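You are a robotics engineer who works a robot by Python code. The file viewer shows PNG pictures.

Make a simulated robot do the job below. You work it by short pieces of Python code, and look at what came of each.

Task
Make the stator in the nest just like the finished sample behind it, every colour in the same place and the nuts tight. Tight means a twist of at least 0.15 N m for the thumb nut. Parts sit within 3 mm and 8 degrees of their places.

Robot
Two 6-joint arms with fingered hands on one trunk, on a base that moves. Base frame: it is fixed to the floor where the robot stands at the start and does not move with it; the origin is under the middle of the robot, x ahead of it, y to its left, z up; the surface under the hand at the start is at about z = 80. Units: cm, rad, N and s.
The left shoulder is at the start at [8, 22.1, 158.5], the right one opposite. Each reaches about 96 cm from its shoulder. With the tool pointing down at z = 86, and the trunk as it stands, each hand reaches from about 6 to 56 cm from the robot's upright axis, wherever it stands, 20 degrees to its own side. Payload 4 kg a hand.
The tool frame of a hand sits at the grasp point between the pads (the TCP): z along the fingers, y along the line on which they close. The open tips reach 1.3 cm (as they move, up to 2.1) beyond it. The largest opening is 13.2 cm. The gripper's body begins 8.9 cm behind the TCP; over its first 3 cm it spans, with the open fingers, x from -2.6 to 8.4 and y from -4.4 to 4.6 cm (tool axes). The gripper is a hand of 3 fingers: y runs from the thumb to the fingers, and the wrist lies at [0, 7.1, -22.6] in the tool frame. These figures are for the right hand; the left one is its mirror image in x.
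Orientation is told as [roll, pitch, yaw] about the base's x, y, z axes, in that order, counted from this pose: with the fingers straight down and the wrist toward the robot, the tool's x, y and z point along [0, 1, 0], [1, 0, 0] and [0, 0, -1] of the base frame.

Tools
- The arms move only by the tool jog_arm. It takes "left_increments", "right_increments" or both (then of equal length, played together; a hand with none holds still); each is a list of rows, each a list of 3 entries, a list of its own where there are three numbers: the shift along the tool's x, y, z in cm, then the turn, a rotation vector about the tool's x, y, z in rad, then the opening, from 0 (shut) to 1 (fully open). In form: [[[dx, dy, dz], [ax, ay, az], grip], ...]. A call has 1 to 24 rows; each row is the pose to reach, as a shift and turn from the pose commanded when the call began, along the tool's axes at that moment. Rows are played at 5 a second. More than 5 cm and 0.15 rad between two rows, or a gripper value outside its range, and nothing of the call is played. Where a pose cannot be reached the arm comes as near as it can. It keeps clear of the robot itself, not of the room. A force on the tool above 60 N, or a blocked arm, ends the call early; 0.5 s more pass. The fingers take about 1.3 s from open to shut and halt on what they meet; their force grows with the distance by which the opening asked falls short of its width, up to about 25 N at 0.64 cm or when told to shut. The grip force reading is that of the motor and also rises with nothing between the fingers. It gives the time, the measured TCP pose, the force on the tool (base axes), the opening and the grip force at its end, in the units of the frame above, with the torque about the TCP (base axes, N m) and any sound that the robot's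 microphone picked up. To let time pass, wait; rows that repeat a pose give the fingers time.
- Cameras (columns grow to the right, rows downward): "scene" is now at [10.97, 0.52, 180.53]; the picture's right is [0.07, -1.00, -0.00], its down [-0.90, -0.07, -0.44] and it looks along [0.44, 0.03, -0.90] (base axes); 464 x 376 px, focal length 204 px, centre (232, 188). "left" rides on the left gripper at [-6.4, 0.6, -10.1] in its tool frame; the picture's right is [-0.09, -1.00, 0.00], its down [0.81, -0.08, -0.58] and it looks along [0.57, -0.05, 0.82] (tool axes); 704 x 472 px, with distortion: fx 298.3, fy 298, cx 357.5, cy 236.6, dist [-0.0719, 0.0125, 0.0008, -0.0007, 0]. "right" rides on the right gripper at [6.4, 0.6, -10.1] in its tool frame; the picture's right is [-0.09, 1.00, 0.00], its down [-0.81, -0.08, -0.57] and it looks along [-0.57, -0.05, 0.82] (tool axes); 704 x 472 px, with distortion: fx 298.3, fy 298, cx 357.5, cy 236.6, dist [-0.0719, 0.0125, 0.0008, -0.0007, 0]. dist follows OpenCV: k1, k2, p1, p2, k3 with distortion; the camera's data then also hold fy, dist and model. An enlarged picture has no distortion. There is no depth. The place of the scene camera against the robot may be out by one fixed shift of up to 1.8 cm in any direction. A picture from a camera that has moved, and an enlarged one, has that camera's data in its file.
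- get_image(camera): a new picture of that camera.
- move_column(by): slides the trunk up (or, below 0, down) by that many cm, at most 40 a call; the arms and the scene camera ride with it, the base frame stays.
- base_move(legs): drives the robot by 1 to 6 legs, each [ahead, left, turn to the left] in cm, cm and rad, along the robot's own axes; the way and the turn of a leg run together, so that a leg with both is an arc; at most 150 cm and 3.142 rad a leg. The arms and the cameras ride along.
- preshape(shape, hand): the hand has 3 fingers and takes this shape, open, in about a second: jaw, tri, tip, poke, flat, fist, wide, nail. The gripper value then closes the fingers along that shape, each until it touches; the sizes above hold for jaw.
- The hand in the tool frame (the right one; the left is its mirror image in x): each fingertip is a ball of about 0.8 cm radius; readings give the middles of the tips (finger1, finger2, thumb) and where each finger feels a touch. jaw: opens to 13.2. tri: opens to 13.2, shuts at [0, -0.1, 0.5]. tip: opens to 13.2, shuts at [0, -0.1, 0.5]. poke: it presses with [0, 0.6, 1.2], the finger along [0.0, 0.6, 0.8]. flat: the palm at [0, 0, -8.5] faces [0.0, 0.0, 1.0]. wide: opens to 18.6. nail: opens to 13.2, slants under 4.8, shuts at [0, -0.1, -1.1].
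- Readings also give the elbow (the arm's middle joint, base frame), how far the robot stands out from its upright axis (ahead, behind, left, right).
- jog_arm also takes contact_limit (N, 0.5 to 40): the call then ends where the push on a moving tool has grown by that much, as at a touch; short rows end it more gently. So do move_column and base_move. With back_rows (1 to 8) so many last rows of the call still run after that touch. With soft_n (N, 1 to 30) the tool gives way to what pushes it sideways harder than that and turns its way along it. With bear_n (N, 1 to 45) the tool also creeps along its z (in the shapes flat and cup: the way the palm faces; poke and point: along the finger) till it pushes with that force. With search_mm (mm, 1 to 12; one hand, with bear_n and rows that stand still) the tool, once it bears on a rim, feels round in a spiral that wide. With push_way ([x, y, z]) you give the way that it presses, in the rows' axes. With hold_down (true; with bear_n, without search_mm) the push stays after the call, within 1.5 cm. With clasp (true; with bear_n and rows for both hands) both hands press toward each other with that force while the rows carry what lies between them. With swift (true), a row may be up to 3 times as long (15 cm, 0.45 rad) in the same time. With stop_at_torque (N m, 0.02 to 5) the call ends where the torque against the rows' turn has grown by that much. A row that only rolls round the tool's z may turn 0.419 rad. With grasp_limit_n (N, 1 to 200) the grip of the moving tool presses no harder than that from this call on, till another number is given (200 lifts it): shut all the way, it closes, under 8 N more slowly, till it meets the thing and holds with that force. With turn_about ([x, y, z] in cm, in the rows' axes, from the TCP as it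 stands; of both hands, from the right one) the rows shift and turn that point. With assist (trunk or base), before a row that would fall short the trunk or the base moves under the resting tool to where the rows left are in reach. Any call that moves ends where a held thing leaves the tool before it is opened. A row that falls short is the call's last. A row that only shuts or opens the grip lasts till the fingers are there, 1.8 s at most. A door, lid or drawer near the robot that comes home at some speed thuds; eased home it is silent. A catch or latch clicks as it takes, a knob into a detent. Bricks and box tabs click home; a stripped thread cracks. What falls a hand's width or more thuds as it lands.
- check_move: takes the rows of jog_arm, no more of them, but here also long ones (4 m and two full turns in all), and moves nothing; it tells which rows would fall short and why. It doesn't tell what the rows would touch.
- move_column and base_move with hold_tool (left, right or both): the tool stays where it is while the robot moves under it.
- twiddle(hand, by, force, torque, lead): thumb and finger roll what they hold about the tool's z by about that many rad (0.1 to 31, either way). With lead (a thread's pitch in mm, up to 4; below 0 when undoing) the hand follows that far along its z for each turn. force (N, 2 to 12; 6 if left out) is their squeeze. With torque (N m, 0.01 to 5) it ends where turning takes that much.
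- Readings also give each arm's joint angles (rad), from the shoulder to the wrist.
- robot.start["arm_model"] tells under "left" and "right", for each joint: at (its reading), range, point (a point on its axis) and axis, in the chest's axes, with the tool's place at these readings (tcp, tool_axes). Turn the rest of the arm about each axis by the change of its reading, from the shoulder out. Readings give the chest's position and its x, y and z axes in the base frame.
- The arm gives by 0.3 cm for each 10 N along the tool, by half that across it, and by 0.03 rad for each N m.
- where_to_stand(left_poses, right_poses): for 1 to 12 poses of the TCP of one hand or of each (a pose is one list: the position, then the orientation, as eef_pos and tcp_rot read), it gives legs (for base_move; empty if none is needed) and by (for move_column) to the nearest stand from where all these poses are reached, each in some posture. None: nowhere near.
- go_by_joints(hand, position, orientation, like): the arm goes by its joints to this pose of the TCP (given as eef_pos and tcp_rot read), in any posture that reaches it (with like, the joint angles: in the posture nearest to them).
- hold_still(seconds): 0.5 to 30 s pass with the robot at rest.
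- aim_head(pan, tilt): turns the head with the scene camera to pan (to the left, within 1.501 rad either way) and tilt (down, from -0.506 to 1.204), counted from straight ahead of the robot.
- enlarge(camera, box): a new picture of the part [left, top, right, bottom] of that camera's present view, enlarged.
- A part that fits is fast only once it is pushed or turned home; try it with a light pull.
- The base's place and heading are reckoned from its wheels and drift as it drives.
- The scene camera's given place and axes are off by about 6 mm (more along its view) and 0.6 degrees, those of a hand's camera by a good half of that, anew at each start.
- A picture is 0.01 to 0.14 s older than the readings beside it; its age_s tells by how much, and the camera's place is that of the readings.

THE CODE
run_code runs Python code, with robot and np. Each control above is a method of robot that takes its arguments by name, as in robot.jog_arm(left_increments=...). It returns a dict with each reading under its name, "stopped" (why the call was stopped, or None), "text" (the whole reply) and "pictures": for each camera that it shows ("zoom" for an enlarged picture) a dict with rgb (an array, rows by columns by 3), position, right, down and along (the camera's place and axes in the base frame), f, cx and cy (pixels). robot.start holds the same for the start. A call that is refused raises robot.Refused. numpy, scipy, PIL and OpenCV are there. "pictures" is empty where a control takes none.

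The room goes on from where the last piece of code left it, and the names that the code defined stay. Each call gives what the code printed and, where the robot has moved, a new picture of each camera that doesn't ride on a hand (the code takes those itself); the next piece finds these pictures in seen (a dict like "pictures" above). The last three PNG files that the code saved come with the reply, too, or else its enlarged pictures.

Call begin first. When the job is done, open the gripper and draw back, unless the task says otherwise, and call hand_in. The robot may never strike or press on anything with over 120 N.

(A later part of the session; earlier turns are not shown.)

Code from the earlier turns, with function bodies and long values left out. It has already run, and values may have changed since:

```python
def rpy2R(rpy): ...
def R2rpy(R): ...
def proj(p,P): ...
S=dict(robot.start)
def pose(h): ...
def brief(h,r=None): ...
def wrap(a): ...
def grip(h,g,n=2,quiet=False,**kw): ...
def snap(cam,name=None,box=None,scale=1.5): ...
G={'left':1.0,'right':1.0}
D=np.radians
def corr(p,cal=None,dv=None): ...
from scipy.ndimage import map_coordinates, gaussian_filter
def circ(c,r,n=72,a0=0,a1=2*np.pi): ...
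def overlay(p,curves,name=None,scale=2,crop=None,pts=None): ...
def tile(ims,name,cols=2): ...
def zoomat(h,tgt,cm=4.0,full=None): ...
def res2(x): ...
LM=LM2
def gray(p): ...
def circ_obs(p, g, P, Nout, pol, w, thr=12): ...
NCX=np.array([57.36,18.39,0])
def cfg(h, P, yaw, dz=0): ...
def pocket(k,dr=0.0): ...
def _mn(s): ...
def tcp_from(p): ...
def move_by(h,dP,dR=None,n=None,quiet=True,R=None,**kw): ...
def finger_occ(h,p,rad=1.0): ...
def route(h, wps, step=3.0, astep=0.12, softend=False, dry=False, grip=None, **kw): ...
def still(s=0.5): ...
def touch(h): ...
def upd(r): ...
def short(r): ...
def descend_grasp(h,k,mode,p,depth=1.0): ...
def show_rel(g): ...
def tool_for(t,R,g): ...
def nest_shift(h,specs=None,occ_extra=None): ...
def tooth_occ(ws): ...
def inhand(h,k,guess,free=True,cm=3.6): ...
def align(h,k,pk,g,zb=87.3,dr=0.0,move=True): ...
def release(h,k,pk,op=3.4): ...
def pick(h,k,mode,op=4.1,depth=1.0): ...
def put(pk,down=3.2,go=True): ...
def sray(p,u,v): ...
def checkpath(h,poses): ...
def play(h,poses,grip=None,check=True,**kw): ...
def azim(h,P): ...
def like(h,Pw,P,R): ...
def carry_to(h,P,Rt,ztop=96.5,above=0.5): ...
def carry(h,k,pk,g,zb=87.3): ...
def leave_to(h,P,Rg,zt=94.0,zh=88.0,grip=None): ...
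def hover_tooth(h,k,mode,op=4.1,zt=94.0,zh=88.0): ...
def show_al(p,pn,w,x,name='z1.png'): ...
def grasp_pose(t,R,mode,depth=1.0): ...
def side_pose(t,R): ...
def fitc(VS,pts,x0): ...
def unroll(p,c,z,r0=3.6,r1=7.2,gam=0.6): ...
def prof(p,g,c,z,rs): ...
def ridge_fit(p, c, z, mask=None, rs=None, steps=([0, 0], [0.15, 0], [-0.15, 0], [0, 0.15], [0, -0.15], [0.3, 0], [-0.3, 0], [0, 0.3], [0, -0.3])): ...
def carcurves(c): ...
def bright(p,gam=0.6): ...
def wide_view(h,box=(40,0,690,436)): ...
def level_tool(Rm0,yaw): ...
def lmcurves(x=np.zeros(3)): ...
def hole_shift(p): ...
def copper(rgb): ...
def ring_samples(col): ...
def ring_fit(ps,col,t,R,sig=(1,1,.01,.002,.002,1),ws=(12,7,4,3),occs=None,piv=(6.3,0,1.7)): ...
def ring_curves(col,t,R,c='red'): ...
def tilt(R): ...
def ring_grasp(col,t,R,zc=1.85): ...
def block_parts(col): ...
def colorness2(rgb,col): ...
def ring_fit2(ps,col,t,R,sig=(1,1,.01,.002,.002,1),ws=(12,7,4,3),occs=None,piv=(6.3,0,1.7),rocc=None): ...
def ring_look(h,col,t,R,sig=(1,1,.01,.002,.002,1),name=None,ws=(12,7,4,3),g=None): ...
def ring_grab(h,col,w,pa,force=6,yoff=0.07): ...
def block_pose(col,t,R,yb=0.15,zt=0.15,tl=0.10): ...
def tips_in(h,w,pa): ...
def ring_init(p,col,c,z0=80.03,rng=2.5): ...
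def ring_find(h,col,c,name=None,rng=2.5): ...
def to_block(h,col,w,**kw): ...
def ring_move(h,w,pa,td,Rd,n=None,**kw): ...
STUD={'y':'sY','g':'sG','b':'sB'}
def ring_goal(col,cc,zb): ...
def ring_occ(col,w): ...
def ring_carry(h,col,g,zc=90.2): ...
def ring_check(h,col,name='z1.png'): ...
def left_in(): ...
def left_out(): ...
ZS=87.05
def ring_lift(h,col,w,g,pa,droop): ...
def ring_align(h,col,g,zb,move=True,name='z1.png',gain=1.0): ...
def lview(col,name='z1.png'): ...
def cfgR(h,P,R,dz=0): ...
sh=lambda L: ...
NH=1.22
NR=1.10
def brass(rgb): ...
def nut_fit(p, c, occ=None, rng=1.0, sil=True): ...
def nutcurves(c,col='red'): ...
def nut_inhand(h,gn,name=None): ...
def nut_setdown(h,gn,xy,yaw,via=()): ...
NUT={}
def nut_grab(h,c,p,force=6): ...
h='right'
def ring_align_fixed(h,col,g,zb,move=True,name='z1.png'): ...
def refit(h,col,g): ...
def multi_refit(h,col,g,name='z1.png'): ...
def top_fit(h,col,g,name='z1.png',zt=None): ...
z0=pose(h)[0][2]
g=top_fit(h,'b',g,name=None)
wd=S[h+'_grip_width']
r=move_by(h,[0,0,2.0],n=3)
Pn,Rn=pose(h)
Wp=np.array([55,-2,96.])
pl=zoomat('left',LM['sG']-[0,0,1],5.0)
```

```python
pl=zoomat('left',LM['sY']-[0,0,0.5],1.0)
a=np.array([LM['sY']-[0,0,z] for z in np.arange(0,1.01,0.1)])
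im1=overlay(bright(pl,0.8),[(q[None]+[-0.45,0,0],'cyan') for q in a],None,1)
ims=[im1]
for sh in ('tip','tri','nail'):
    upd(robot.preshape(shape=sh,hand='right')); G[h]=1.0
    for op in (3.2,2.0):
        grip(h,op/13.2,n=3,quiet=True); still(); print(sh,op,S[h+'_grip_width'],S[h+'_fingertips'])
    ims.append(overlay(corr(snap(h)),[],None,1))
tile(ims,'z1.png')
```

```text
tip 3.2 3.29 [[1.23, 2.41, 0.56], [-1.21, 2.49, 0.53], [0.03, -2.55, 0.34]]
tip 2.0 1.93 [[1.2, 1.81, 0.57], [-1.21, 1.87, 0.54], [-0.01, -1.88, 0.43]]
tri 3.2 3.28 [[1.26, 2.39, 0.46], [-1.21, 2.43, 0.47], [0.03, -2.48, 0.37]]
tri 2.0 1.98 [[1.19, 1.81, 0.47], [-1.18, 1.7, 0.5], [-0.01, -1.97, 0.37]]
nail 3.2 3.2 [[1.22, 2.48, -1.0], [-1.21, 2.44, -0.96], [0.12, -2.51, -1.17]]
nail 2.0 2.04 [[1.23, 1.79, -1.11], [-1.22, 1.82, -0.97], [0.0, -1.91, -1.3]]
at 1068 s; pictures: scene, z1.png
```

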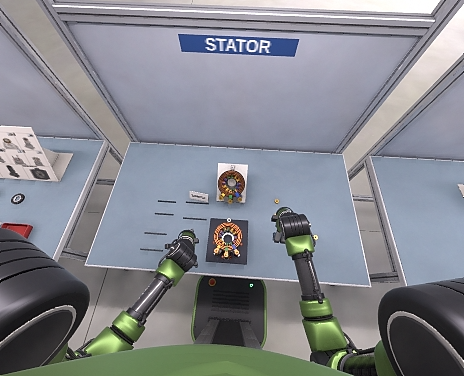

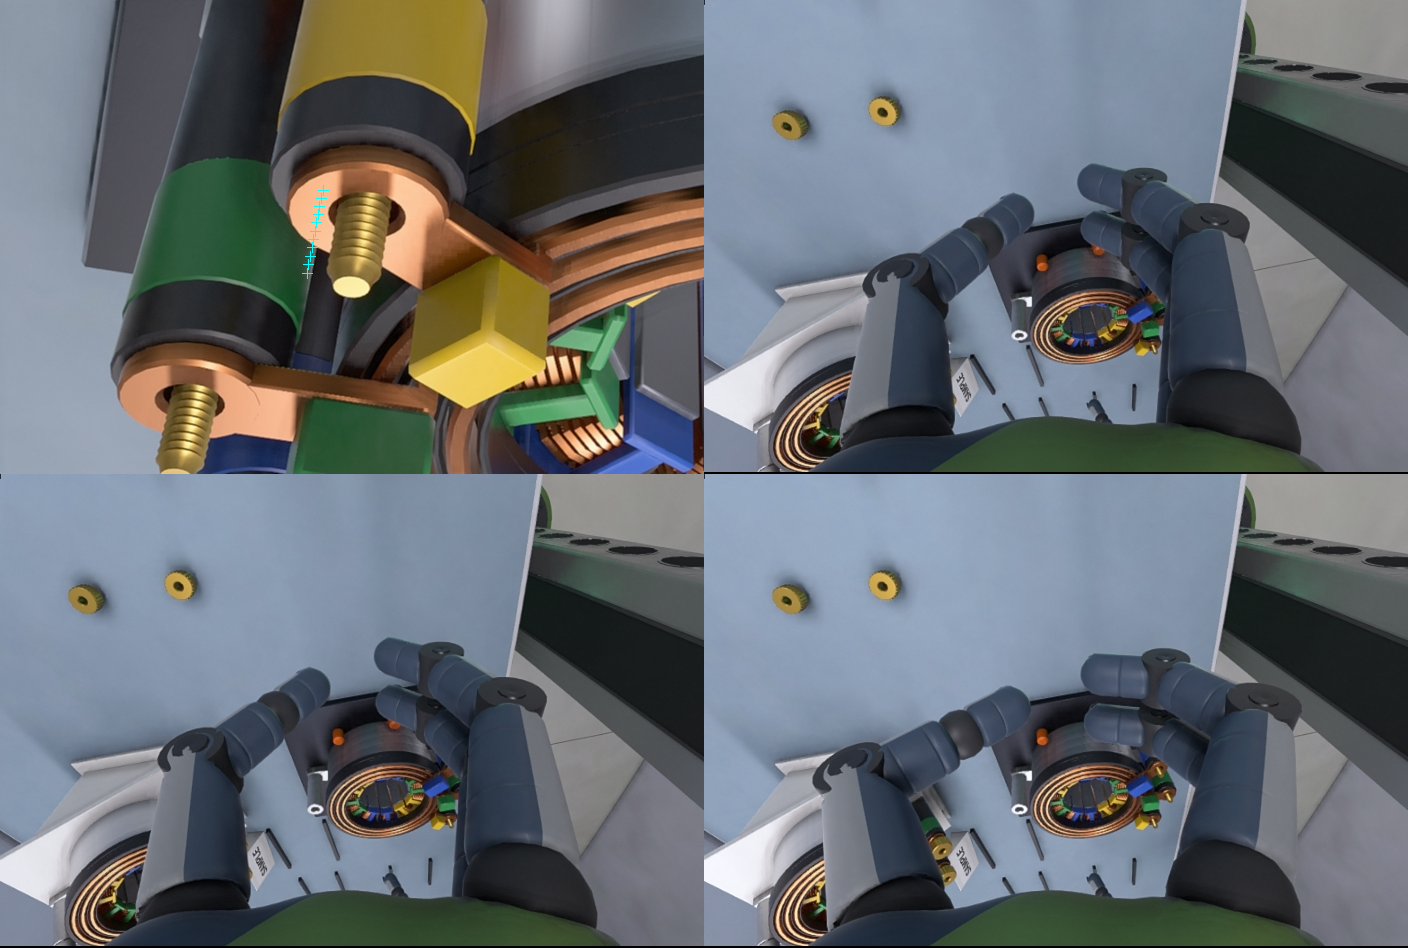

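```python
LUG={c:np.degrees(np.arctan2(*(LM[STUD[c]][:2]-NCX[:2])[::-1]))%360 for c in 'ygb'}; print(LUG)
for c in 'ygb':
    for hh in ('right','left'):
        for sg in (1,-1):
            out=[]
            for th in (52,70,89):
                m,x=cfg(hh,np.r_[LM[STUD[c]][:2],88.5],D(LUG[c]+sg*th)); out.append((round(LUG[c]+sg*th),round(m,2),None if x is None else np.round(x,2).tolist()))
            print(c,hh,sg,[(o[0],o[1]) for o in out],out[1][2])
```

```text
{'y': np.float64(136.16305539516435), 'g': np.float64(169.03213848718312), 'b': np.float64(202.21297414134912)}
y right 1 [(188, np.float64(0.71)), (206, np.float64(0.51)), (225, np.float64(-0.08))] [-1.1, -0.21, 1.6, -0.4, -0.78, -2.49]
y right -1 [(84, np.float64(0.04)), (66, np.float64(-0.02)), (47, np.float64(-0.05))] [-1.07, 0.15, 1.21, -0.2, -2.03, -0.31]
y left 1 [(188, np.float64(0.73)), (206, np.float64(0.58)), (225, np.float64(0.37))] [-0.96, -0.37, 1.72, -0.7, -1.43, -1.4]
y left -1 [(84, np.float64(0.7)), (66, np.float64(0.69)), (47, np.float64(0.47))] [-0.35, -0.4, 1.74, 0.72, -1.32, 1.52]
g right 1 [(221, np.float64(-0.01)), (239, np.float64(0.35)), (258, np.float64(0.85))] [-0.9, -0.34, 1.7, 0.32, -0.72, 2.65]
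g right -1 [(117, np.float64(0.26)), (99, np.float64(0.12)), (80, np.float64(0.01))] [-1.14, -0.04, 1.43, -0.5, -1.89, -0.82]
g left 1 [(221, np.float64(0.32)), (239, np.float64(0.17)), (258, np.float64(0.04))] [-1.04, -0.19, 1.58, -0.54, -1.84, -0.9]
g left -1 [(117, np.float64(0.04)), (99, np.float64(0.66)), (80, np.float64(0.74))] [-0.69, -0.45, 1.78, 0.5, -0.76, 2.34]
b right 1 [(254, np.float64(0.79)), (272, np.float64(0.83)), (291, np.float64(0.6))] [-0.61, -0.32, 1.68, 0.71, -1.18, 1.73]
b right -1 [(150, np.float64(0.68)), (132, np.float64(0.47)), (113, np.float64(0.28))] [-1.09, -0.22, 1.61, -0.68, -1.53, -1.33]
b left 1 [(254, np.float64(0.05)), (272, np.float64(-0.04)), (291, np.float64(-0.08))] [-0.98, -0.01, 1.4, -0.26, -2.04, -0.4]
b left -1 [(150, np.float64(0.81)), (132, np.float64(0.37)), (113, np.float64(0.02))] [-0.97, -0.36, 1.71, -0.32, -0.71, -2.64]
at 1068 s; pictures: none, as the robot has not moved
```

```python
print(NUT)
c=np.r_[NUT['n2'][:2],81.22]
for yw in (115,125,135,150): print(yw,round(cfg(h,np.r_[c[:2],80],D(yw))[0],2))
route(h,[((62,-6,93),D(140)),((c[0],c[1],90),D(135)),((c[0],c[1],84.5),D(135))],grip=3.4/13.2); still()
p=zoomat(h,c,2.6); c,inf=nut_fit(p,c,finger_occ(h,p),0.8); print(c,inf)
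overlay(p,nutcurves(c),'z1.png',1)
```

```text
{'n2': array([66.34 , -7.149, 81.22 ]), 'n1': array([73.955, -9.156, 81.22 ])}
115 0.97
125 1.01
135 1.04
150 0.74
[66.226 -7.243 81.22 ] {'sil': {'n': 41, 'med': 1.38, 'inl': 19}, 'bore': {'n': 60, 'med': 0.15, 'inl': 60}, 'd': array([0.06, 0.04])}
at 1070 s; pictures: scene, z1.png
```

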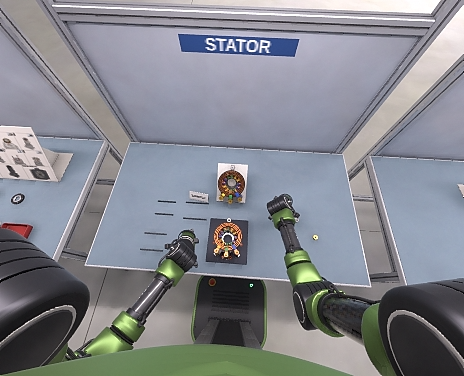

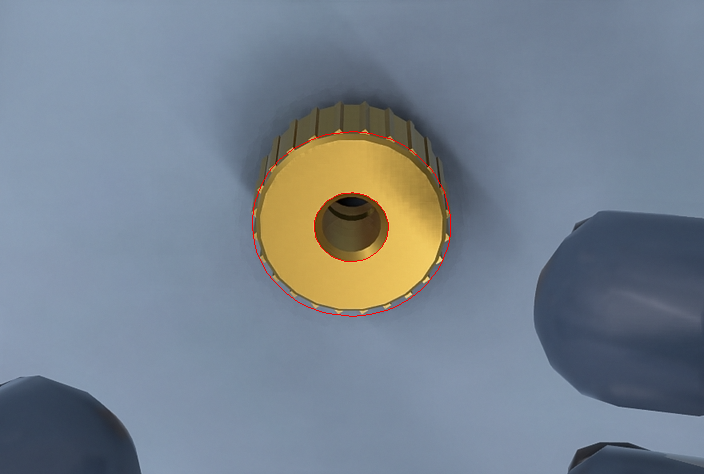

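```python
gn=nut_grab(h,c,p)
c1,p1=nut_inhand(h,gn,'z1.png'); print(S[h+'_grip_width'],S[h+'_fingertips'])
```

```text
r t=1076 pos [66.25 -7.48 79.93] rpy [0.    0.003 2.352] F [-0.8 -1.4  2.7] M [-0.02 -0.06 -0.04] w 3.39 gf 0.0 q [-0.17  0.01  0.    1.1  -0.75 -0.72 -1.89] STOP: stopped in row 12 (right hand): the force on the tool changed by as much as was asked; the commanded pose now lies on the row's line, as far along as the tool got
[None, None, [-0.06, -2.48, -0.14]] [-0.37, -0.03, 2.45]
r t=1079 pos [66.25 -7.49 79.9 ] rpy [0.002 0.002 2.352] F [-0.2  0.9  0.5] M [-0.02 -0.01  0.05] w 1.32 gf 5.9 q [-0.17  0.01  0.    1.1  -0.75 -0.72 -1.9 ]
   tips [[1.14, 1.36, -1.11], [-1.21, 1.39, -1.02], [0.04, -1.5, -1.14]] {'right_touch': [[0.72, 1.0, -1.09], [-0.71, 1.04, -1.11], [-0.15, -0.95, -1.07]]}
[-0.34, 0.27, 0.09]
 nut in tool [-0.052  0.211 -1.415] {'bore': {'n': 59, 'med': 0.12, 'inl': 59}, 'd': array([0.04, 0.03])}
[0.44, -0.1, -0.3] [[0.7, 0.99, -1.04], [-0.69, 0.97, -1.04], [0.05, -0.94, -1.21]]
 nut shift [ 0.   -0.01  0.  ] {'bore': {'n': 60, 'med': 0.11, 'inl': 60}, 'd': array([ 0.  , -0.01])}
1.3 [[1.14, 1.36, -1.11], [-1.21, 1.39, -1.02], [0.04, -1.5, -1.14]]
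at 1082 s; pictures: scene, z1.png
```

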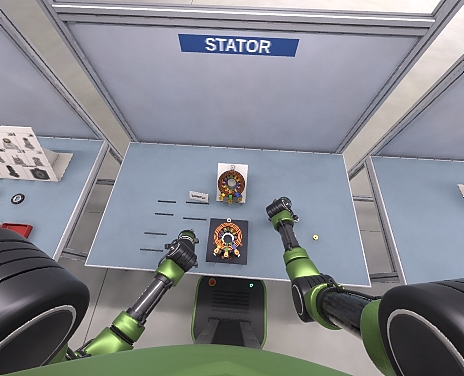

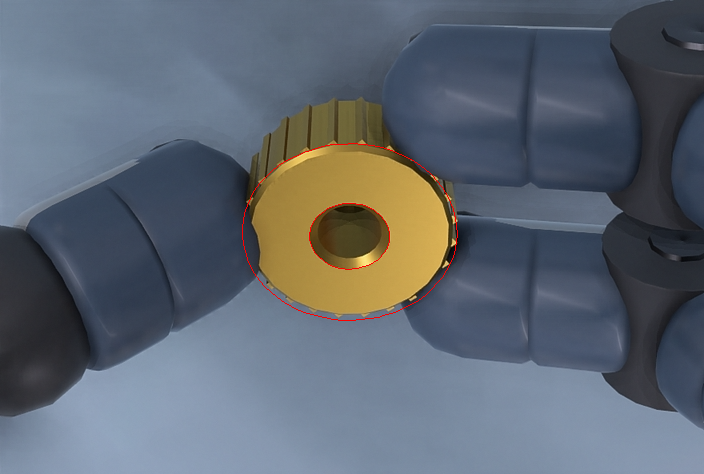

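```python
gn=np.array([-0.05,0.21,-1.38])
def nut_tool(ctop,yaw):
    R=rpy2R([0,0,yaw]); return np.array(ctop)-R@gn,R
sB=LM['sB'].copy()
Pt,Rt=nut_tool(sB+[0,0,NH+1.0],D(148))
Pn,Rn=pose(h)
route(h,[(np.r_[Pn[:2],90],None),((55,3,92),D(148)),(Pt+[0,0,2],Rt),(Pt,Rt)],step=2.0); still()
print(S[h+'_mean force'],touch(h))
c1,p1=nut_inhand(h,gn)
pr=zoomat(h,sB+[0,0,0.8],4.0); pl=zoomat('left',sB+[0,0,0.8],2.5)
def nut3d(c): return [(circ(c,NR),'red'),(circ(c,0.41),'red'),(circ(c-[0,0,NH],0.75),'red'),(np.array([c,c-[0,0,2.5]]),'red')]
studs=[(circ(LM[k],0.17),'lime') for k in ('sB','sG','sY')]
tile([overlay(bright(q,0.8),nut3d(c1)+studs,None,1) for q in (pr,pl)],'z1.png')
```

```text
[-0.03, 0.43, -0.48] [[0.7, 1.06, -1.11], [-0.76, 1.01, -1.12], [0.08, -0.81, -1.26]]
 nut shift [-0.05  0.06  0.  ] {'bore': {'n': 59, 'med': 0.57, 'inl': 54}, 'd': array([-0.03,  0.08])}
at 1088 s; pictures: scene, z1.png
```

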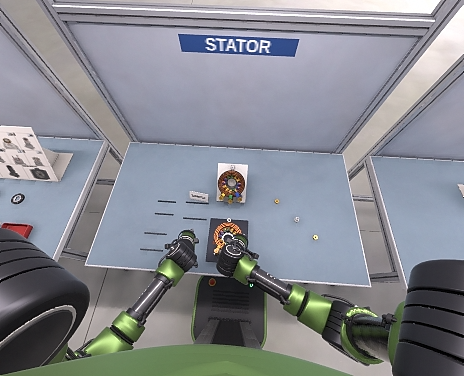

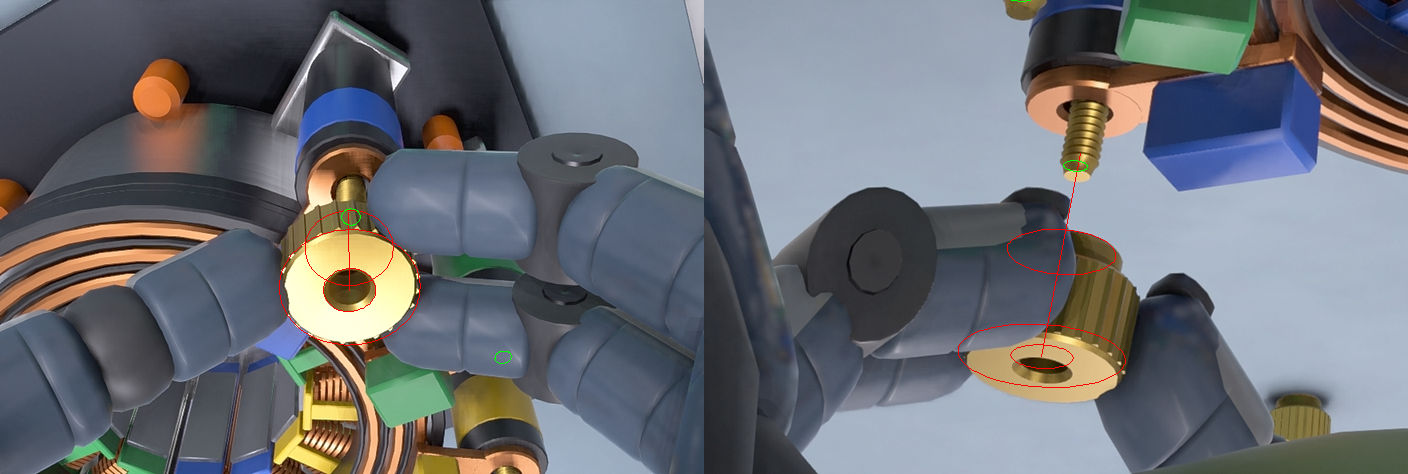

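```python
def nview(sp,name='z1.png',c=None,cmr=3.0,cml=2.2):
    Pm,Rm=tcp_from(corr(snap(h))); c=Pm+Rm@gn if c is None else c
    pr=zoomat(h,c-[0,0,0.5],cmr); pl=zoomat('left',sp+[0,0,0.1],cml)
    tile([overlay(bright(pr,0.8),[],None,1),overlay(bright(pl,0.8),[],None,1).rotate(180)],name); return pr,pl
z0=pose(h)[0][2]; print(z0)
r=move_by(h,[0,0,-0.8],n=4,contact_limit=2.5); still(); print(pose(h)[0],S[h+'_mean force'])
if not r['stopped']:
    r=move_by(h,[0,0,-0.9],n=18,contact_limit=2.5); still(); print(pose(h)[0],S[h+'_mean force'],touch(h),S[h+'_moment'])
pr,pl=nview(sB)
```

```text
89.7
[50.   15.13 89.06] [-0.16, -0.12, -0.39]
r t=1092 pos [49.9  15.18 88.33] rpy [ 0.    -0.001  2.582] F [-1.8  2.6 -1.2] M [-0.06 -0.03 -0.01] w 1.26 gf 6.0 q [-1.1  -0.28  0.    1.66 -0.71 -1.36 -1.52] STOP: stopped in row 14 (right hand): the force on the tool changed by as much as was asked; the commanded pose now lies on the row's line, as far along as the tool got
[49.89 15.18 88.33] [-1.53, 2.04, -1.67] [[0.68, 0.88, -1.1], [-0.7, 0.99, -1.09], [0.01, -0.84, -1.22]] [-0.04, -0.04, -0.04]
at 1093 s; pictures: scene, z1.png
```

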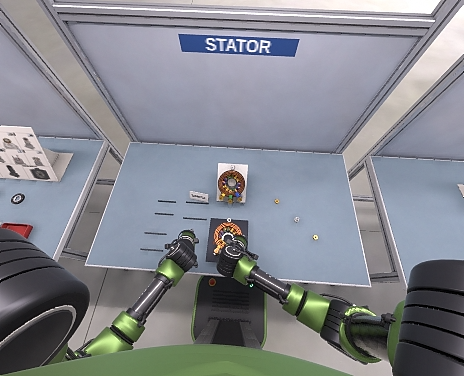

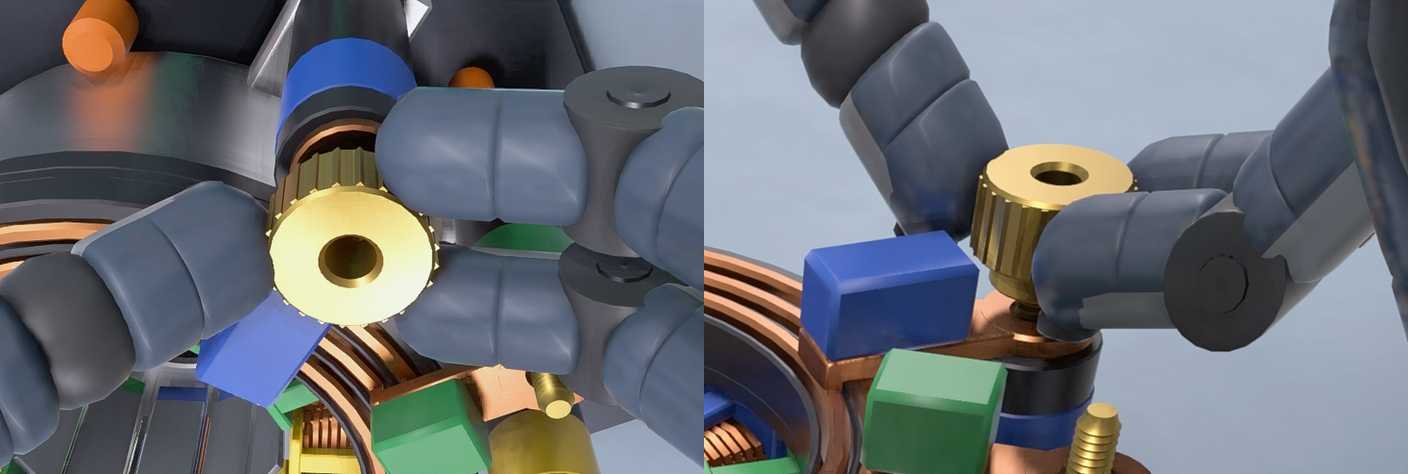

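```python
def FM(s=0.5):
    r=still(s); return np.array(S[h+'_mean force']),np.array(S[h+'_moment'])
r=still(); print(r['text'])
F,M=FM(); move_by(h,[F[0]*0.025,F[1]*0.025,-0.05],n=2); print(FM(),pose(h)[0])
def turn(a,n=None,dz=0.0,g=None,**kw):
    # a>0: clockwise seen from above, about the nut's axis
    n=n or int(np.ceil(abs(a)/0.14)); g=G[h] if g is None else g
    return upd(robot.jog_arm(**{h+'_increments':[[[0,0,dz*k/n],[0,0,a*k/n],float(g)] for k in range(1,n+1)]},turn_about=[float(gn[0]),float(gn[1]),float(gn[2])],**kw))
r=turn(D(25),n=8,dz=0.02,stop_at_torque=0.12); brief(h,r); print(FM(),touch(h))
pr,pl=nview(sB)
```

```text
t: 1093.5
left_eef_pos: [53.68, 34.03, 89.05]
left_tcp_rot: [-0.002, 0.0, -3.14]
left_wrist_force: [0.7, -0.9, 0.4]
left_mean force: [0.19, 0.31, -0.03]
left_moment: [-0.01, -0.01, -0.01]
left_grip_width: 13.18
left_grip_force: 0.1
left_shape: jaw
left_fingertips: [[-1.19, 7.3, 0.57], [1.24, 7.47, 0.52], [0.02, -7.54, 0.36]]
left_joint angles: [-0.449, -0.62, 0.0, 1.881, -0.593, -0.764, -2.168]
left_elbow: [21.45, 52.8, 125.37]
right_eef_pos: [49.9, 15.18, 88.32]
right_tcp_rot: [0.0, -0.001, 2.582]
right_wrist_force: [-1.0, 2.5, -1.6]
right_mean force: [-1.03, 2.25, -1.78]
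right_moment: [-0.02, 0.0, 0.02]
right_grip_width: 1.31
right_grip_force: 6.1
right_shape: nail
right_fingertips: [[1.14, 1.36, -1.11], [-1.21, 1.38, -1.17], [-0.01, -1.53, -1.24]]
right_touch: [[0.88, 0.9, -1.05], [-0.62, 1.03, -1.1], [-0.02, -0.81, -1.17]]
right_joint angles: [-1.105, -0.283, 0.0, 1.66, -0.714, -1.36, -1.518]
right_elbow: [23.61, -7.01, 121.35]
trunk travel left (down, up): [-83.6, 0.4]
robot x, y, heading: [24.55, 21.7, -0.19]
stands out: [35.2, 29.0, 37.3, 35.6]
chest position: [24.32, 21.6, 158.32]
chest axes: [[0.9816, -0.1909, -0.0002], [0.1909, 0.9816, -0.0006], [0.0003, 0.0006, 1.0]]
head pan, tilt: [0.073, 1.11]
(array([-1.36,  0.51, -0.24]), array([ 0.  , -0.04,  0.  ])) [49.9  15.2  88.29]
r t=1097 pos [49.82 15.17 88.44] rpy [-0.008  0.002  2.154] F [-1.7 -0.2  0.5] M [-0.01 -0.02  0.02] w 1.33 gf 5.7 q [-1.1  -0.21  0.    1.6  -0.66 -1.63 -1.2 ]
(array([-1.99, -1.06,  0.27]), array([ 0.01, -0.03, -0.01])) [[0.7, 1.04, -1.11], [-0.77, 0.96, -1.1], [-0.02, -0.91, -1.22]]
at 1098 s; pictures: scene, z1.png
```

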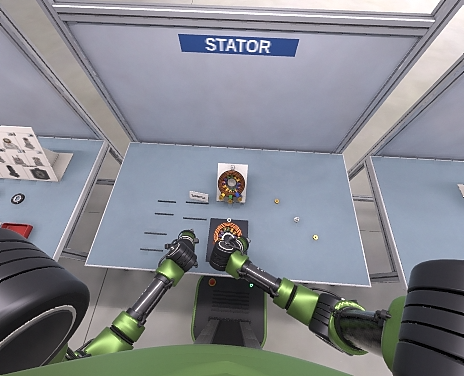

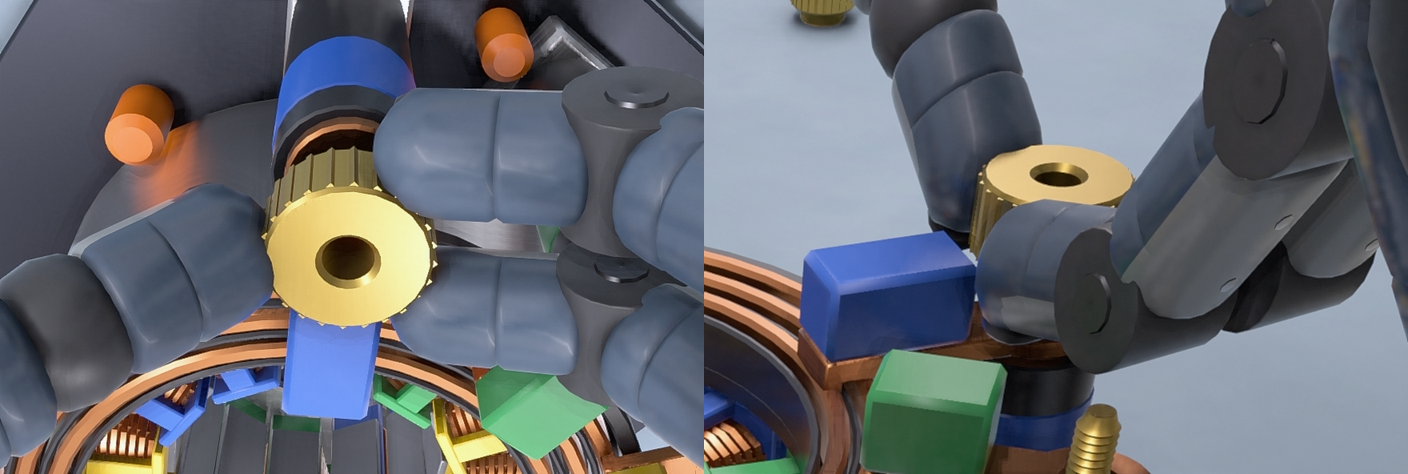

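```python
OPN=2.3/13.2
grip(h,OPN,n=2,quiet=True); still(); print(S[h+'_fingertips'],touch(h),S[h+'_mean force'])
r=turn(-D(25),n=4); still(); print(pose(h)[0],np.degrees(R2rpy(pose(h)[1])),touch(h),S[h+'_mean force'])
pr,pl=nview(sB)
Pm,Rm=tcp_from(pr); c1,inf=nut_fit(pr,Pm+Rm@gn,None,0,sil=False); print(c1,Rm.T@(c1-Pm),inf)
```

```text
[[1.2, 1.84, -1.16], [-1.19, 1.92, -1.1], [0.0, -1.98, -1.2]] None [-0.11, -0.41, 0.34]
[49.9  15.04 88.34] [  0.057   0.286 147.995] None [0.19, -0.41, 0.02]
[49.915 15.403 89.871] [-0.087  0.196 -1.38 ] {'bore': {'n': 58, 'med': 0.09, 'inl': 58}, 'd': array([0.03, 0.02])}
at 1101 s; pictures: scene, z1.png
```

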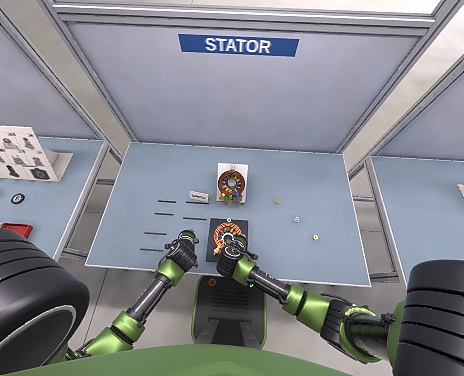

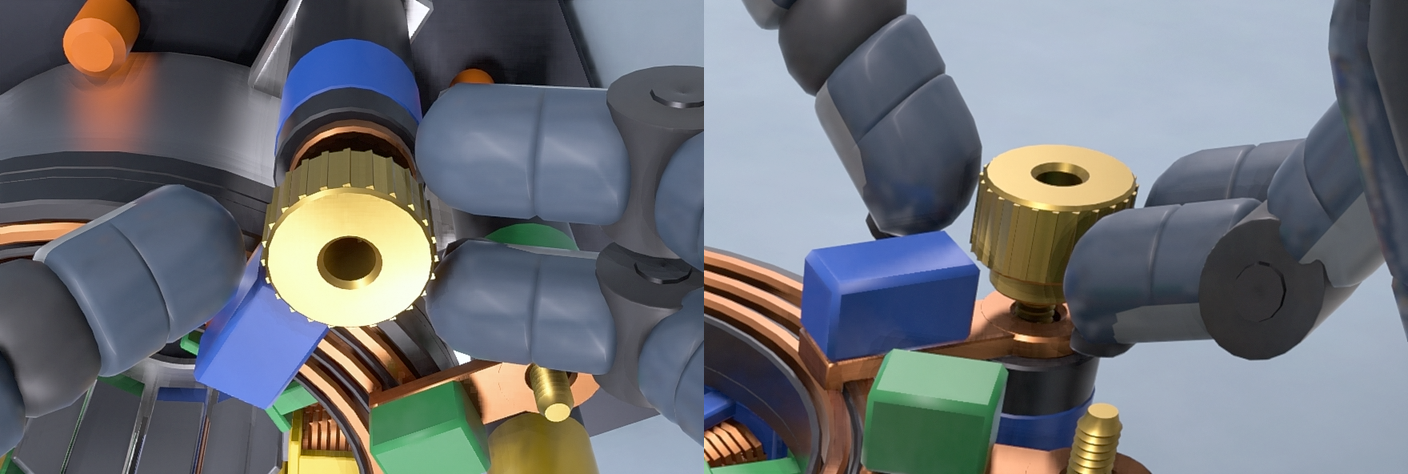

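```python
import cv2, time
class NutMeter:
    def __init__(s,sp,top):
        s.sp=np.array(sp); p=corr(snap('left')); u,v=proj(p,s.sp+[0,0,0.3])[0]; s.box=[u-59.6,v-40,u+59.6,v+40]
        p=s.pic(); s.p0=p; g_=gray(p); u,v=proj(p,top)[0]
        # darkest blob near the predicted bore
        k=p['f']/np.linalg.norm(top-p['position']); s.k=k; w_=int(0.45*k); sub=gaussian_filter(g_,k*0.08)[int(v)-w_:int(v)+w_,int(u)-w_:int(u)+w_]
        j,i=np.unravel_index(sub.argmin(),sub.shape); s.uv=np.array([int(u)-w_+i,int(v)-w_+j])
        s.a,s.b=int(0.5*k),int(0.28*k); s.T=g_[s.uv[1]-s.b:s.uv[1]+s.b,s.uv[0]-s.a:s.uv[0]+s.a].astype(np.float32)
        s.d=(proj(p,top-[0,0,0.4])[0]-proj(p,top)[0])/0.4
    def pic(s): return corr(snap('left',None,s.box))
    def read(s):
        p=s.pic(); s.p=p; m=cv2.matchTemplate(gray(p).astype(np.float32),s.T,cv2.TM_CCOEFF_NORMED)
        yy,xx=np.mgrid[:m.shape[0],:m.shape[1]]; du=np.stack([xx+s.a-s.uv[0],yy+s.b-s.uv[1]],-1); t=du@s.d/(s.d@s.d); off=np.linalg.norm(du-t[...,None]*s.d,axis=-1)
        mm=np.where((t>-0.3)&(t<0.9)&(off<10),m,-1); j,i=np.unravel_index(mm.argmax(),m.shape)
        sx=0.5*(m[j,i-1]-m[j,i+1])/(m[j,i-1]-2*m[j,i]+m[j,i+1]); sy=0.5*(m[j-1,i]-m[j+1,i])/(m[j-1,i]-2*m[j,i]+m[j+1,i])
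        q=du[j,i]+[sx,sy]; return round(float(q@s.d/(s.d@s.d)),3),round(float(off[j,i]),1),round(float(m[j,i]),2)
NM=NutMeter(sB,c1); print(NM.read(),NM.k,NM.d)
LOG=[]
def stroke(a=D(26),force=5,tq=0.10,dz=0.0):
    r0=grip(h,0.0,n=1,quiet=True,grasp_limit_n=force); y0=R2rpy(pose(h)[1])[2]; w0=S[h+'_grip_width']
    r=turn(a,n=4,dz=dz,stop_at_torque=tq); y1=R2rpy(pose(h)[1])[2]; Mz=S[h+'_moment'][2]; F=S[h+'_wrist_force']; st=r['stopped']
    done=-wrap(y1-y0)
    if st: return dict(stop=st,done=round(np.degrees(done),1),Mz=Mz,F=F)
    grip(h,OPN,n=1,quiet=True); turn(-a,n=2)
    return dict(stop=None,done=round(np.degrees(done),1),Mz=Mz,F=F,w=w0,t=S['t'])
t0=time.time()
for i in range(14):
    o=stroke(); 
    if o['stop']: print(o); break
    print(i,o,NM.read())
print(time.time()-t0,pose(h)[0],np.degrees(R2rpy(pose(h)[1])))
pr,pl=nview(sB)
```

```text
(0.0, 0.0, 1.0) 57.56851501378361 [ 14.945 -79.664]
0 {'stop': None, 'done': np.float64(26.1), 'Mz': 0.02, 'F': [0.1, 0.4, 0.3], 'w': 1.43, 't': 1105.7} (0.014, 0.2, 1.0)
1 {'stop': None, 'done': np.float64(25.8), 'Mz': 0.01, 'F': [-0.4, -0.2, -0.3], 'w': 1.38, 't': 1110.7} (0.029, 0.6, 1.0)
2 {'stop': None, 'done': np.float64(26.0), 'Mz': 0.02, 'F': [1.6, -0.8, 0.8], 'w': 1.31, 't': 1115.0} (0.029, 0.6, 1.0)
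3 {'stop': None, 'done': np.float64(26.1), 'Mz': 0.05, 'F': [-1.4, -1.7, 0.5], 'w': 1.27, 't': 1120.4} (0.038, 0.4, 1.0)
4 {'stop': None, 'done': np.float64(26.0), 'Mz': 0.03, 'F': [0.7, 1.6, 0.2], 'w': 1.3, 't': 1124.9} (0.042, 0.4, 1.0)
5 {'stop': None, 'done': np.float64(26.0), 'Mz': 0.05, 'F': [-2.6, -0.3, -0.3], 'w': 1.34, 't': 1129.4} (0.057, 1.2, 0.99)
6 {'stop': None, 'done': np.float64(26.1), 'Mz': 0.04, 'F': [0.6, 0.0, -0.4], 'w': 1.38, 't': 1133.9} (0.055, 0.2, 1.0)
7 {'stop': None, 'done': np.float64(26.0), 'Mz': 0.03, 'F': [-1.5, -1.8, -0.1], 'w': 1.23, 't': 1139.5} (0.061, 0.1, 1.0)
8 {'stop': None, 'done': np.float64(25.9), 'Mz': 0.01, 'F': [0.9, -1.1, -0.1], 'w': 1.28, 't': 1144.0} (0.066, 1.0, 1.0)
9 {'stop': None, 'done': np.float64(26.0), 'Mz': 0.04, 'F': [-1.6, -0.9, 1.0], 'w': 1.32, 't': 1148.7} (0.076, 0.9, 1.0)
10 {'stop': None, 'done': np.float64(26.0), 'Mz': -0.01, 'F': [-1.7, -0.8, -0.4], 'w': 1.34, 't': 1154.2} (0.083, 0.9, 0.99)
11 {'stop': None, 'done': np.float64(26.0), 'Mz': 0.02, 'F': [-1.9, -0.9, 0.7], 'w': 1.38, 't': 1159.1} (0.085, 0.3, 0.99)
12 {'stop': None, 'done': np.float64(26.0), 'Mz': 0.05, 'F': [0.4, 0.2, -0.4], 'w': 1.46, 't': 1163.5} (0.093, 0.7, 0.99)
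13 {'stop': None, 'done': np.float64(26.0), 'Mz': 0.03, 'F': [-1.9, -1.5, 0.2], 'w': 1.36, 't': 1168.7} (0.099, 0.5, 1.0)
141.91157841682434 [50.05 15.12 88.35] [  0.057   0.057 148.167]
at 1169 s; pictures: scene, z1.png
```

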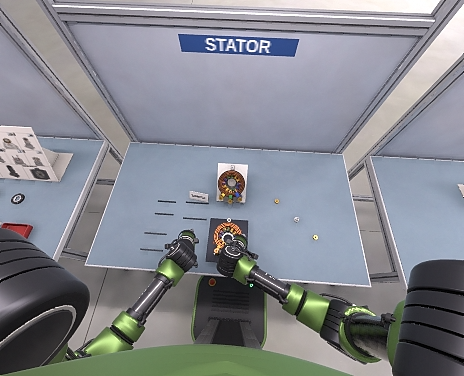

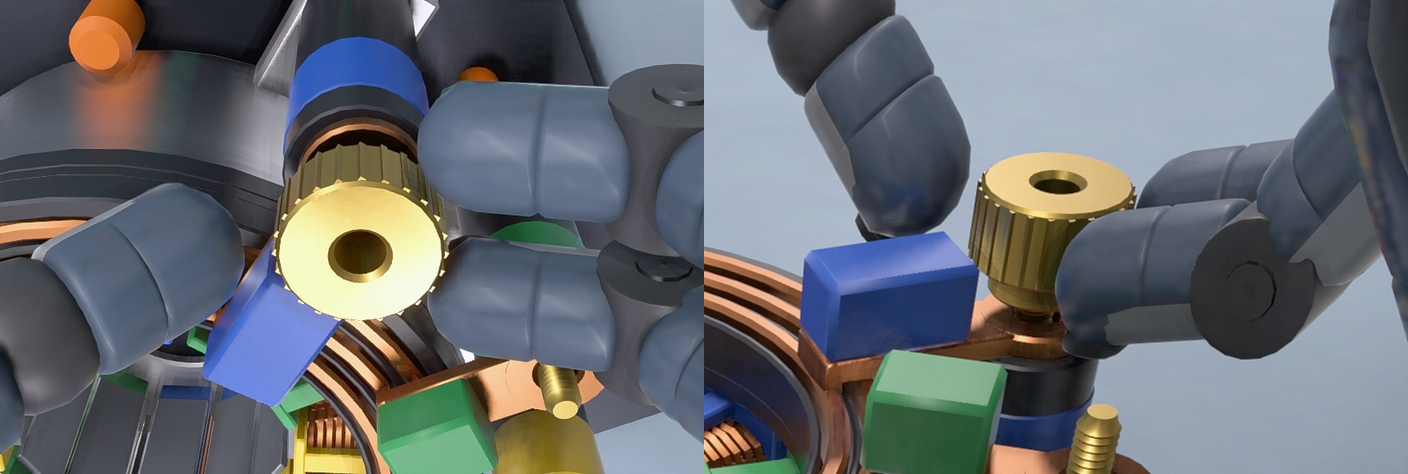

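```python
def recentre(ztop=None,gain=0.7,yaw=None):
    Pm,Rm=tcp_from(corr(snap(h))); c0=Pm+Rm@gn
    if ztop is not None: c0[2]=ztop
    p=zoomat(h,c0,2.4); Pm,Rm=tcp_from(p); c,inf=nut_fit(p,c0,None,0,sil=False)
    if inf['bore']['inl']<40: c,inf=nut_fit(p,c0,None,0.5,sil=False)
    Rg=rpy2R([0,0,R2rpy(Rm)[2] if yaw is None else yaw]); d=c-Rg@gn-Pm
    if inf['bore']['inl']<40 or np.abs(d).max()>0.6: print('recentre doubtful',d,inf); return None
    move_by(h,d*gain,Rg@Rm.T,n=2); return np.round(d,2)
def run_strokes(n,ztop0,yaw0,a=D(26),every=5):
    for i in range(n):
        if i%every==0:
            dz=NM.read()[0]; d=recentre(ztop0-dz,yaw=yaw0); print(' sunk',dz,'recentre',d)
        o=stroke(a)
        if o['stop']: print(i,o); return True
        print(' ',o['Mz'],end='')
    print(' sunk',NM.read()); return False
ZT0=89.73
tight=run_strokes(20,ZT0,D(148))
pr,pl=nview(sB)
```

```text
sunk 0.099 recentre [-0.04  0.16 -0.22]
  0.01  0.02  -0.02  0.04  0.04 sunk 0.131 recentre [ 0.06  0.07 -0.09]
  0.03  0.01  0.02  0.02  0.04 sunk 0.162 recentre [ 0.01  0.02 -0.03]
  0.01  0.01  0.02  0.04  -0.01 sunk 0.202 recentre [-0.    0.05 -0.06]
  0.05  0.05  0.05  0.04  0.02 sunk (0.214, 1.2, 0.99)
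at 1261 s; pictures: scene, z1.png
```

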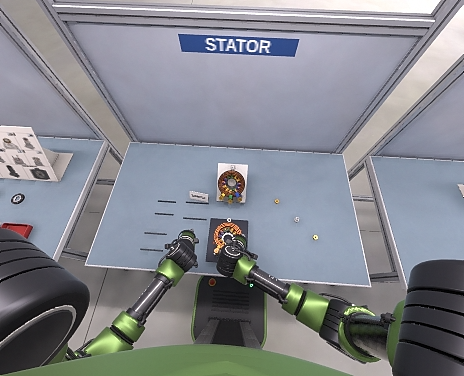

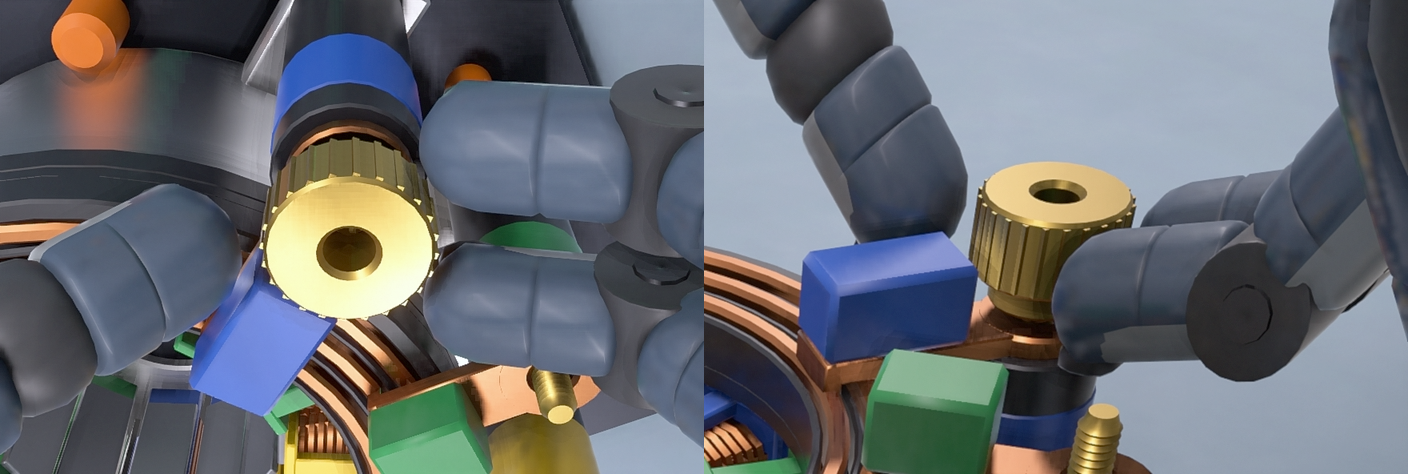

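```python
pl=zoomat('left',sB-[0,0,0.6],1.0)
im=overlay(bright(pl,0.6),[],None,2).rotate(180); im.save('z1.png'); print(pose(h)[0])
```

```text
[49.91 15.39 88.08]
at 1261 s; pictures: z1.png
```

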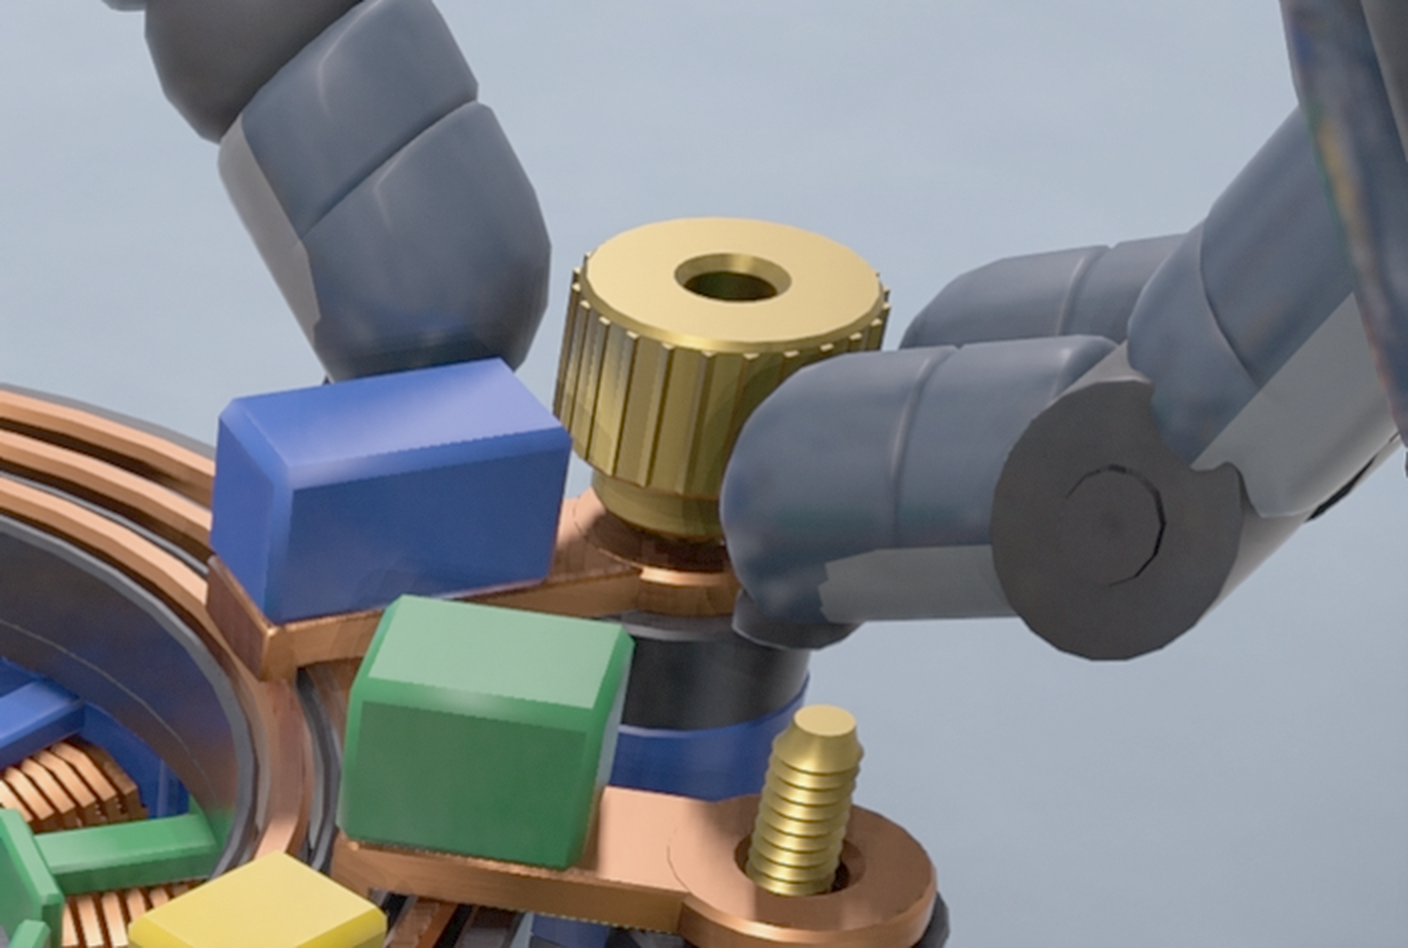

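```python
print(NM.read())
grip(h,0.0,n=1,quiet=True,grasp_limit_n=5); print(FM(),touch(h),S[h+'_fingertips'])
ims=[]
for k in range(4):
    r=turn(D(6.5),n=2,stop_at_torque=0.12); print(r['stopped'],FM(),touch(h),NM.read())
    if k in (0,3): ims.append(overlay(bright(zoomat(h,sB+[0,0,0.3],2.2),0.8),[],None,1))
tile(ims,'z1.png')
grip(h,OPN,n=1,quiet=True); turn(-D(26),n=2); print(NM.read())
```

```text
(0.214, 1.2, 0.99)
(array([-0.26, -0.09, -0.41]), array([ 0.01, -0.01, -0.02])) [[0.81, 1.1, -1.0], [-0.71, 0.94, -1.17], [-0.08, -0.9, -1.27]] [[1.17, 1.66, -0.97], [-1.22, 1.31, -1.14], [0.02, -1.57, -1.18]]
None (array([-0.51, -1.05,  0.48]), array([ 0.01, -0.01,  0.02])) [[0.77, 1.02, -1.09], [-0.62, 0.91, -1.08], [-0.01, -0.77, -1.18]] (0.22, 0.4, 0.99)
None (array([-0.49, -0.95, -0.14]), array([ 0.  , -0.03,  0.02])) [[0.8, 0.97, -1.12], [-0.58, 0.91, -1.1], [-0.04, -0.83, -1.25]] (0.22, 1.4, 0.99)
None (array([ 1.72, -0.25,  0.02]), array([0.01, 0.01, 0.02])) [[0.85, 1.02, -1.06], [-0.67, 0.86, -1.1], [0.02, -0.92, -1.14]] (0.208, 3.1, 1.0)
None (array([ 2.25, -1.29,  0.42]), array([0.  , 0.02, 0.01])) [[0.82, 1.01, -1.13], [-0.71, 0.88, -1.1], [0.0, -0.9, -1.24]] (0.211, 3.1, 0.98)
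(0.231, 0.6, 0.99)
at 1270 s; pictures: scene, z1.png
```

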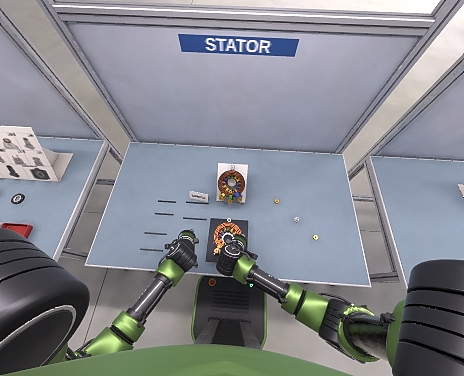

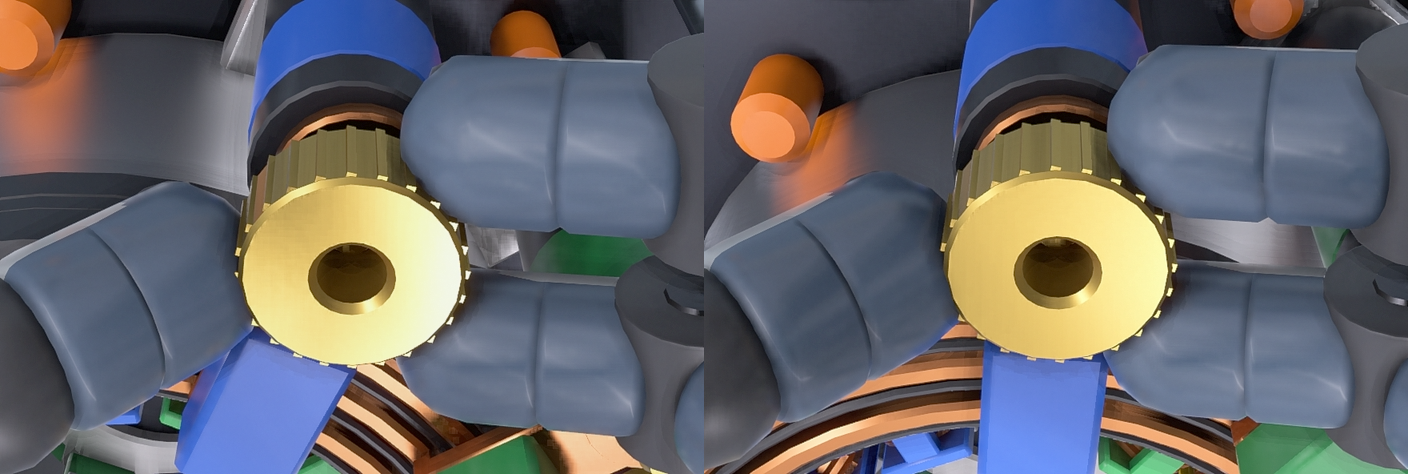

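```python
def run_strokes(n,ztop0,yaw0,a=D(26),every=5,force=8,tq=0.10):
    for i in range(n):
        if i%every==0:
            dz=NM.read()[0]; d=recentre(ztop0-dz,yaw=yaw0); print(' sunk',dz,'recentre',d)
        o=stroke(a,force,tq)
        if o['stop']: print(i,o,NM.read()); return True
        print(' ',o['Mz'],end='')
        if o['Mz']>0.085: print(' high torque',NM.read()); return False
    print(' sunk',NM.read()); return False
gn=np.array([-0.05,0.21,-1.33])
tight=run_strokes(20,ZT0,D(148))
print(FM())
pr,pl=nview(sB)
```

```text
sunk 0.231 recentre [0.03 0.02 0.02]
  0.0  0.02  0.07  0.01  0.02 sunk 0.265 recentre [-0.12 -0.11 -0.01]
  0.03  0.04  0.03  0.03  0.03 sunk 0.305 recentre [ 0.03 -0.02 -0.09]
  0.06  0.05  0.01  0.03  0.02 sunk 0.338 recentre [-0.01  0.08  0.03]
  0.01  0.0  0.03  0.04  0.03 sunk (0.363, 1.4, 1.0)
(array([-0.01,  0.38, -0.09]), array([ 0.  ,  0.01, -0.05]))
at 1369 s; pictures: scene, z1.png
```

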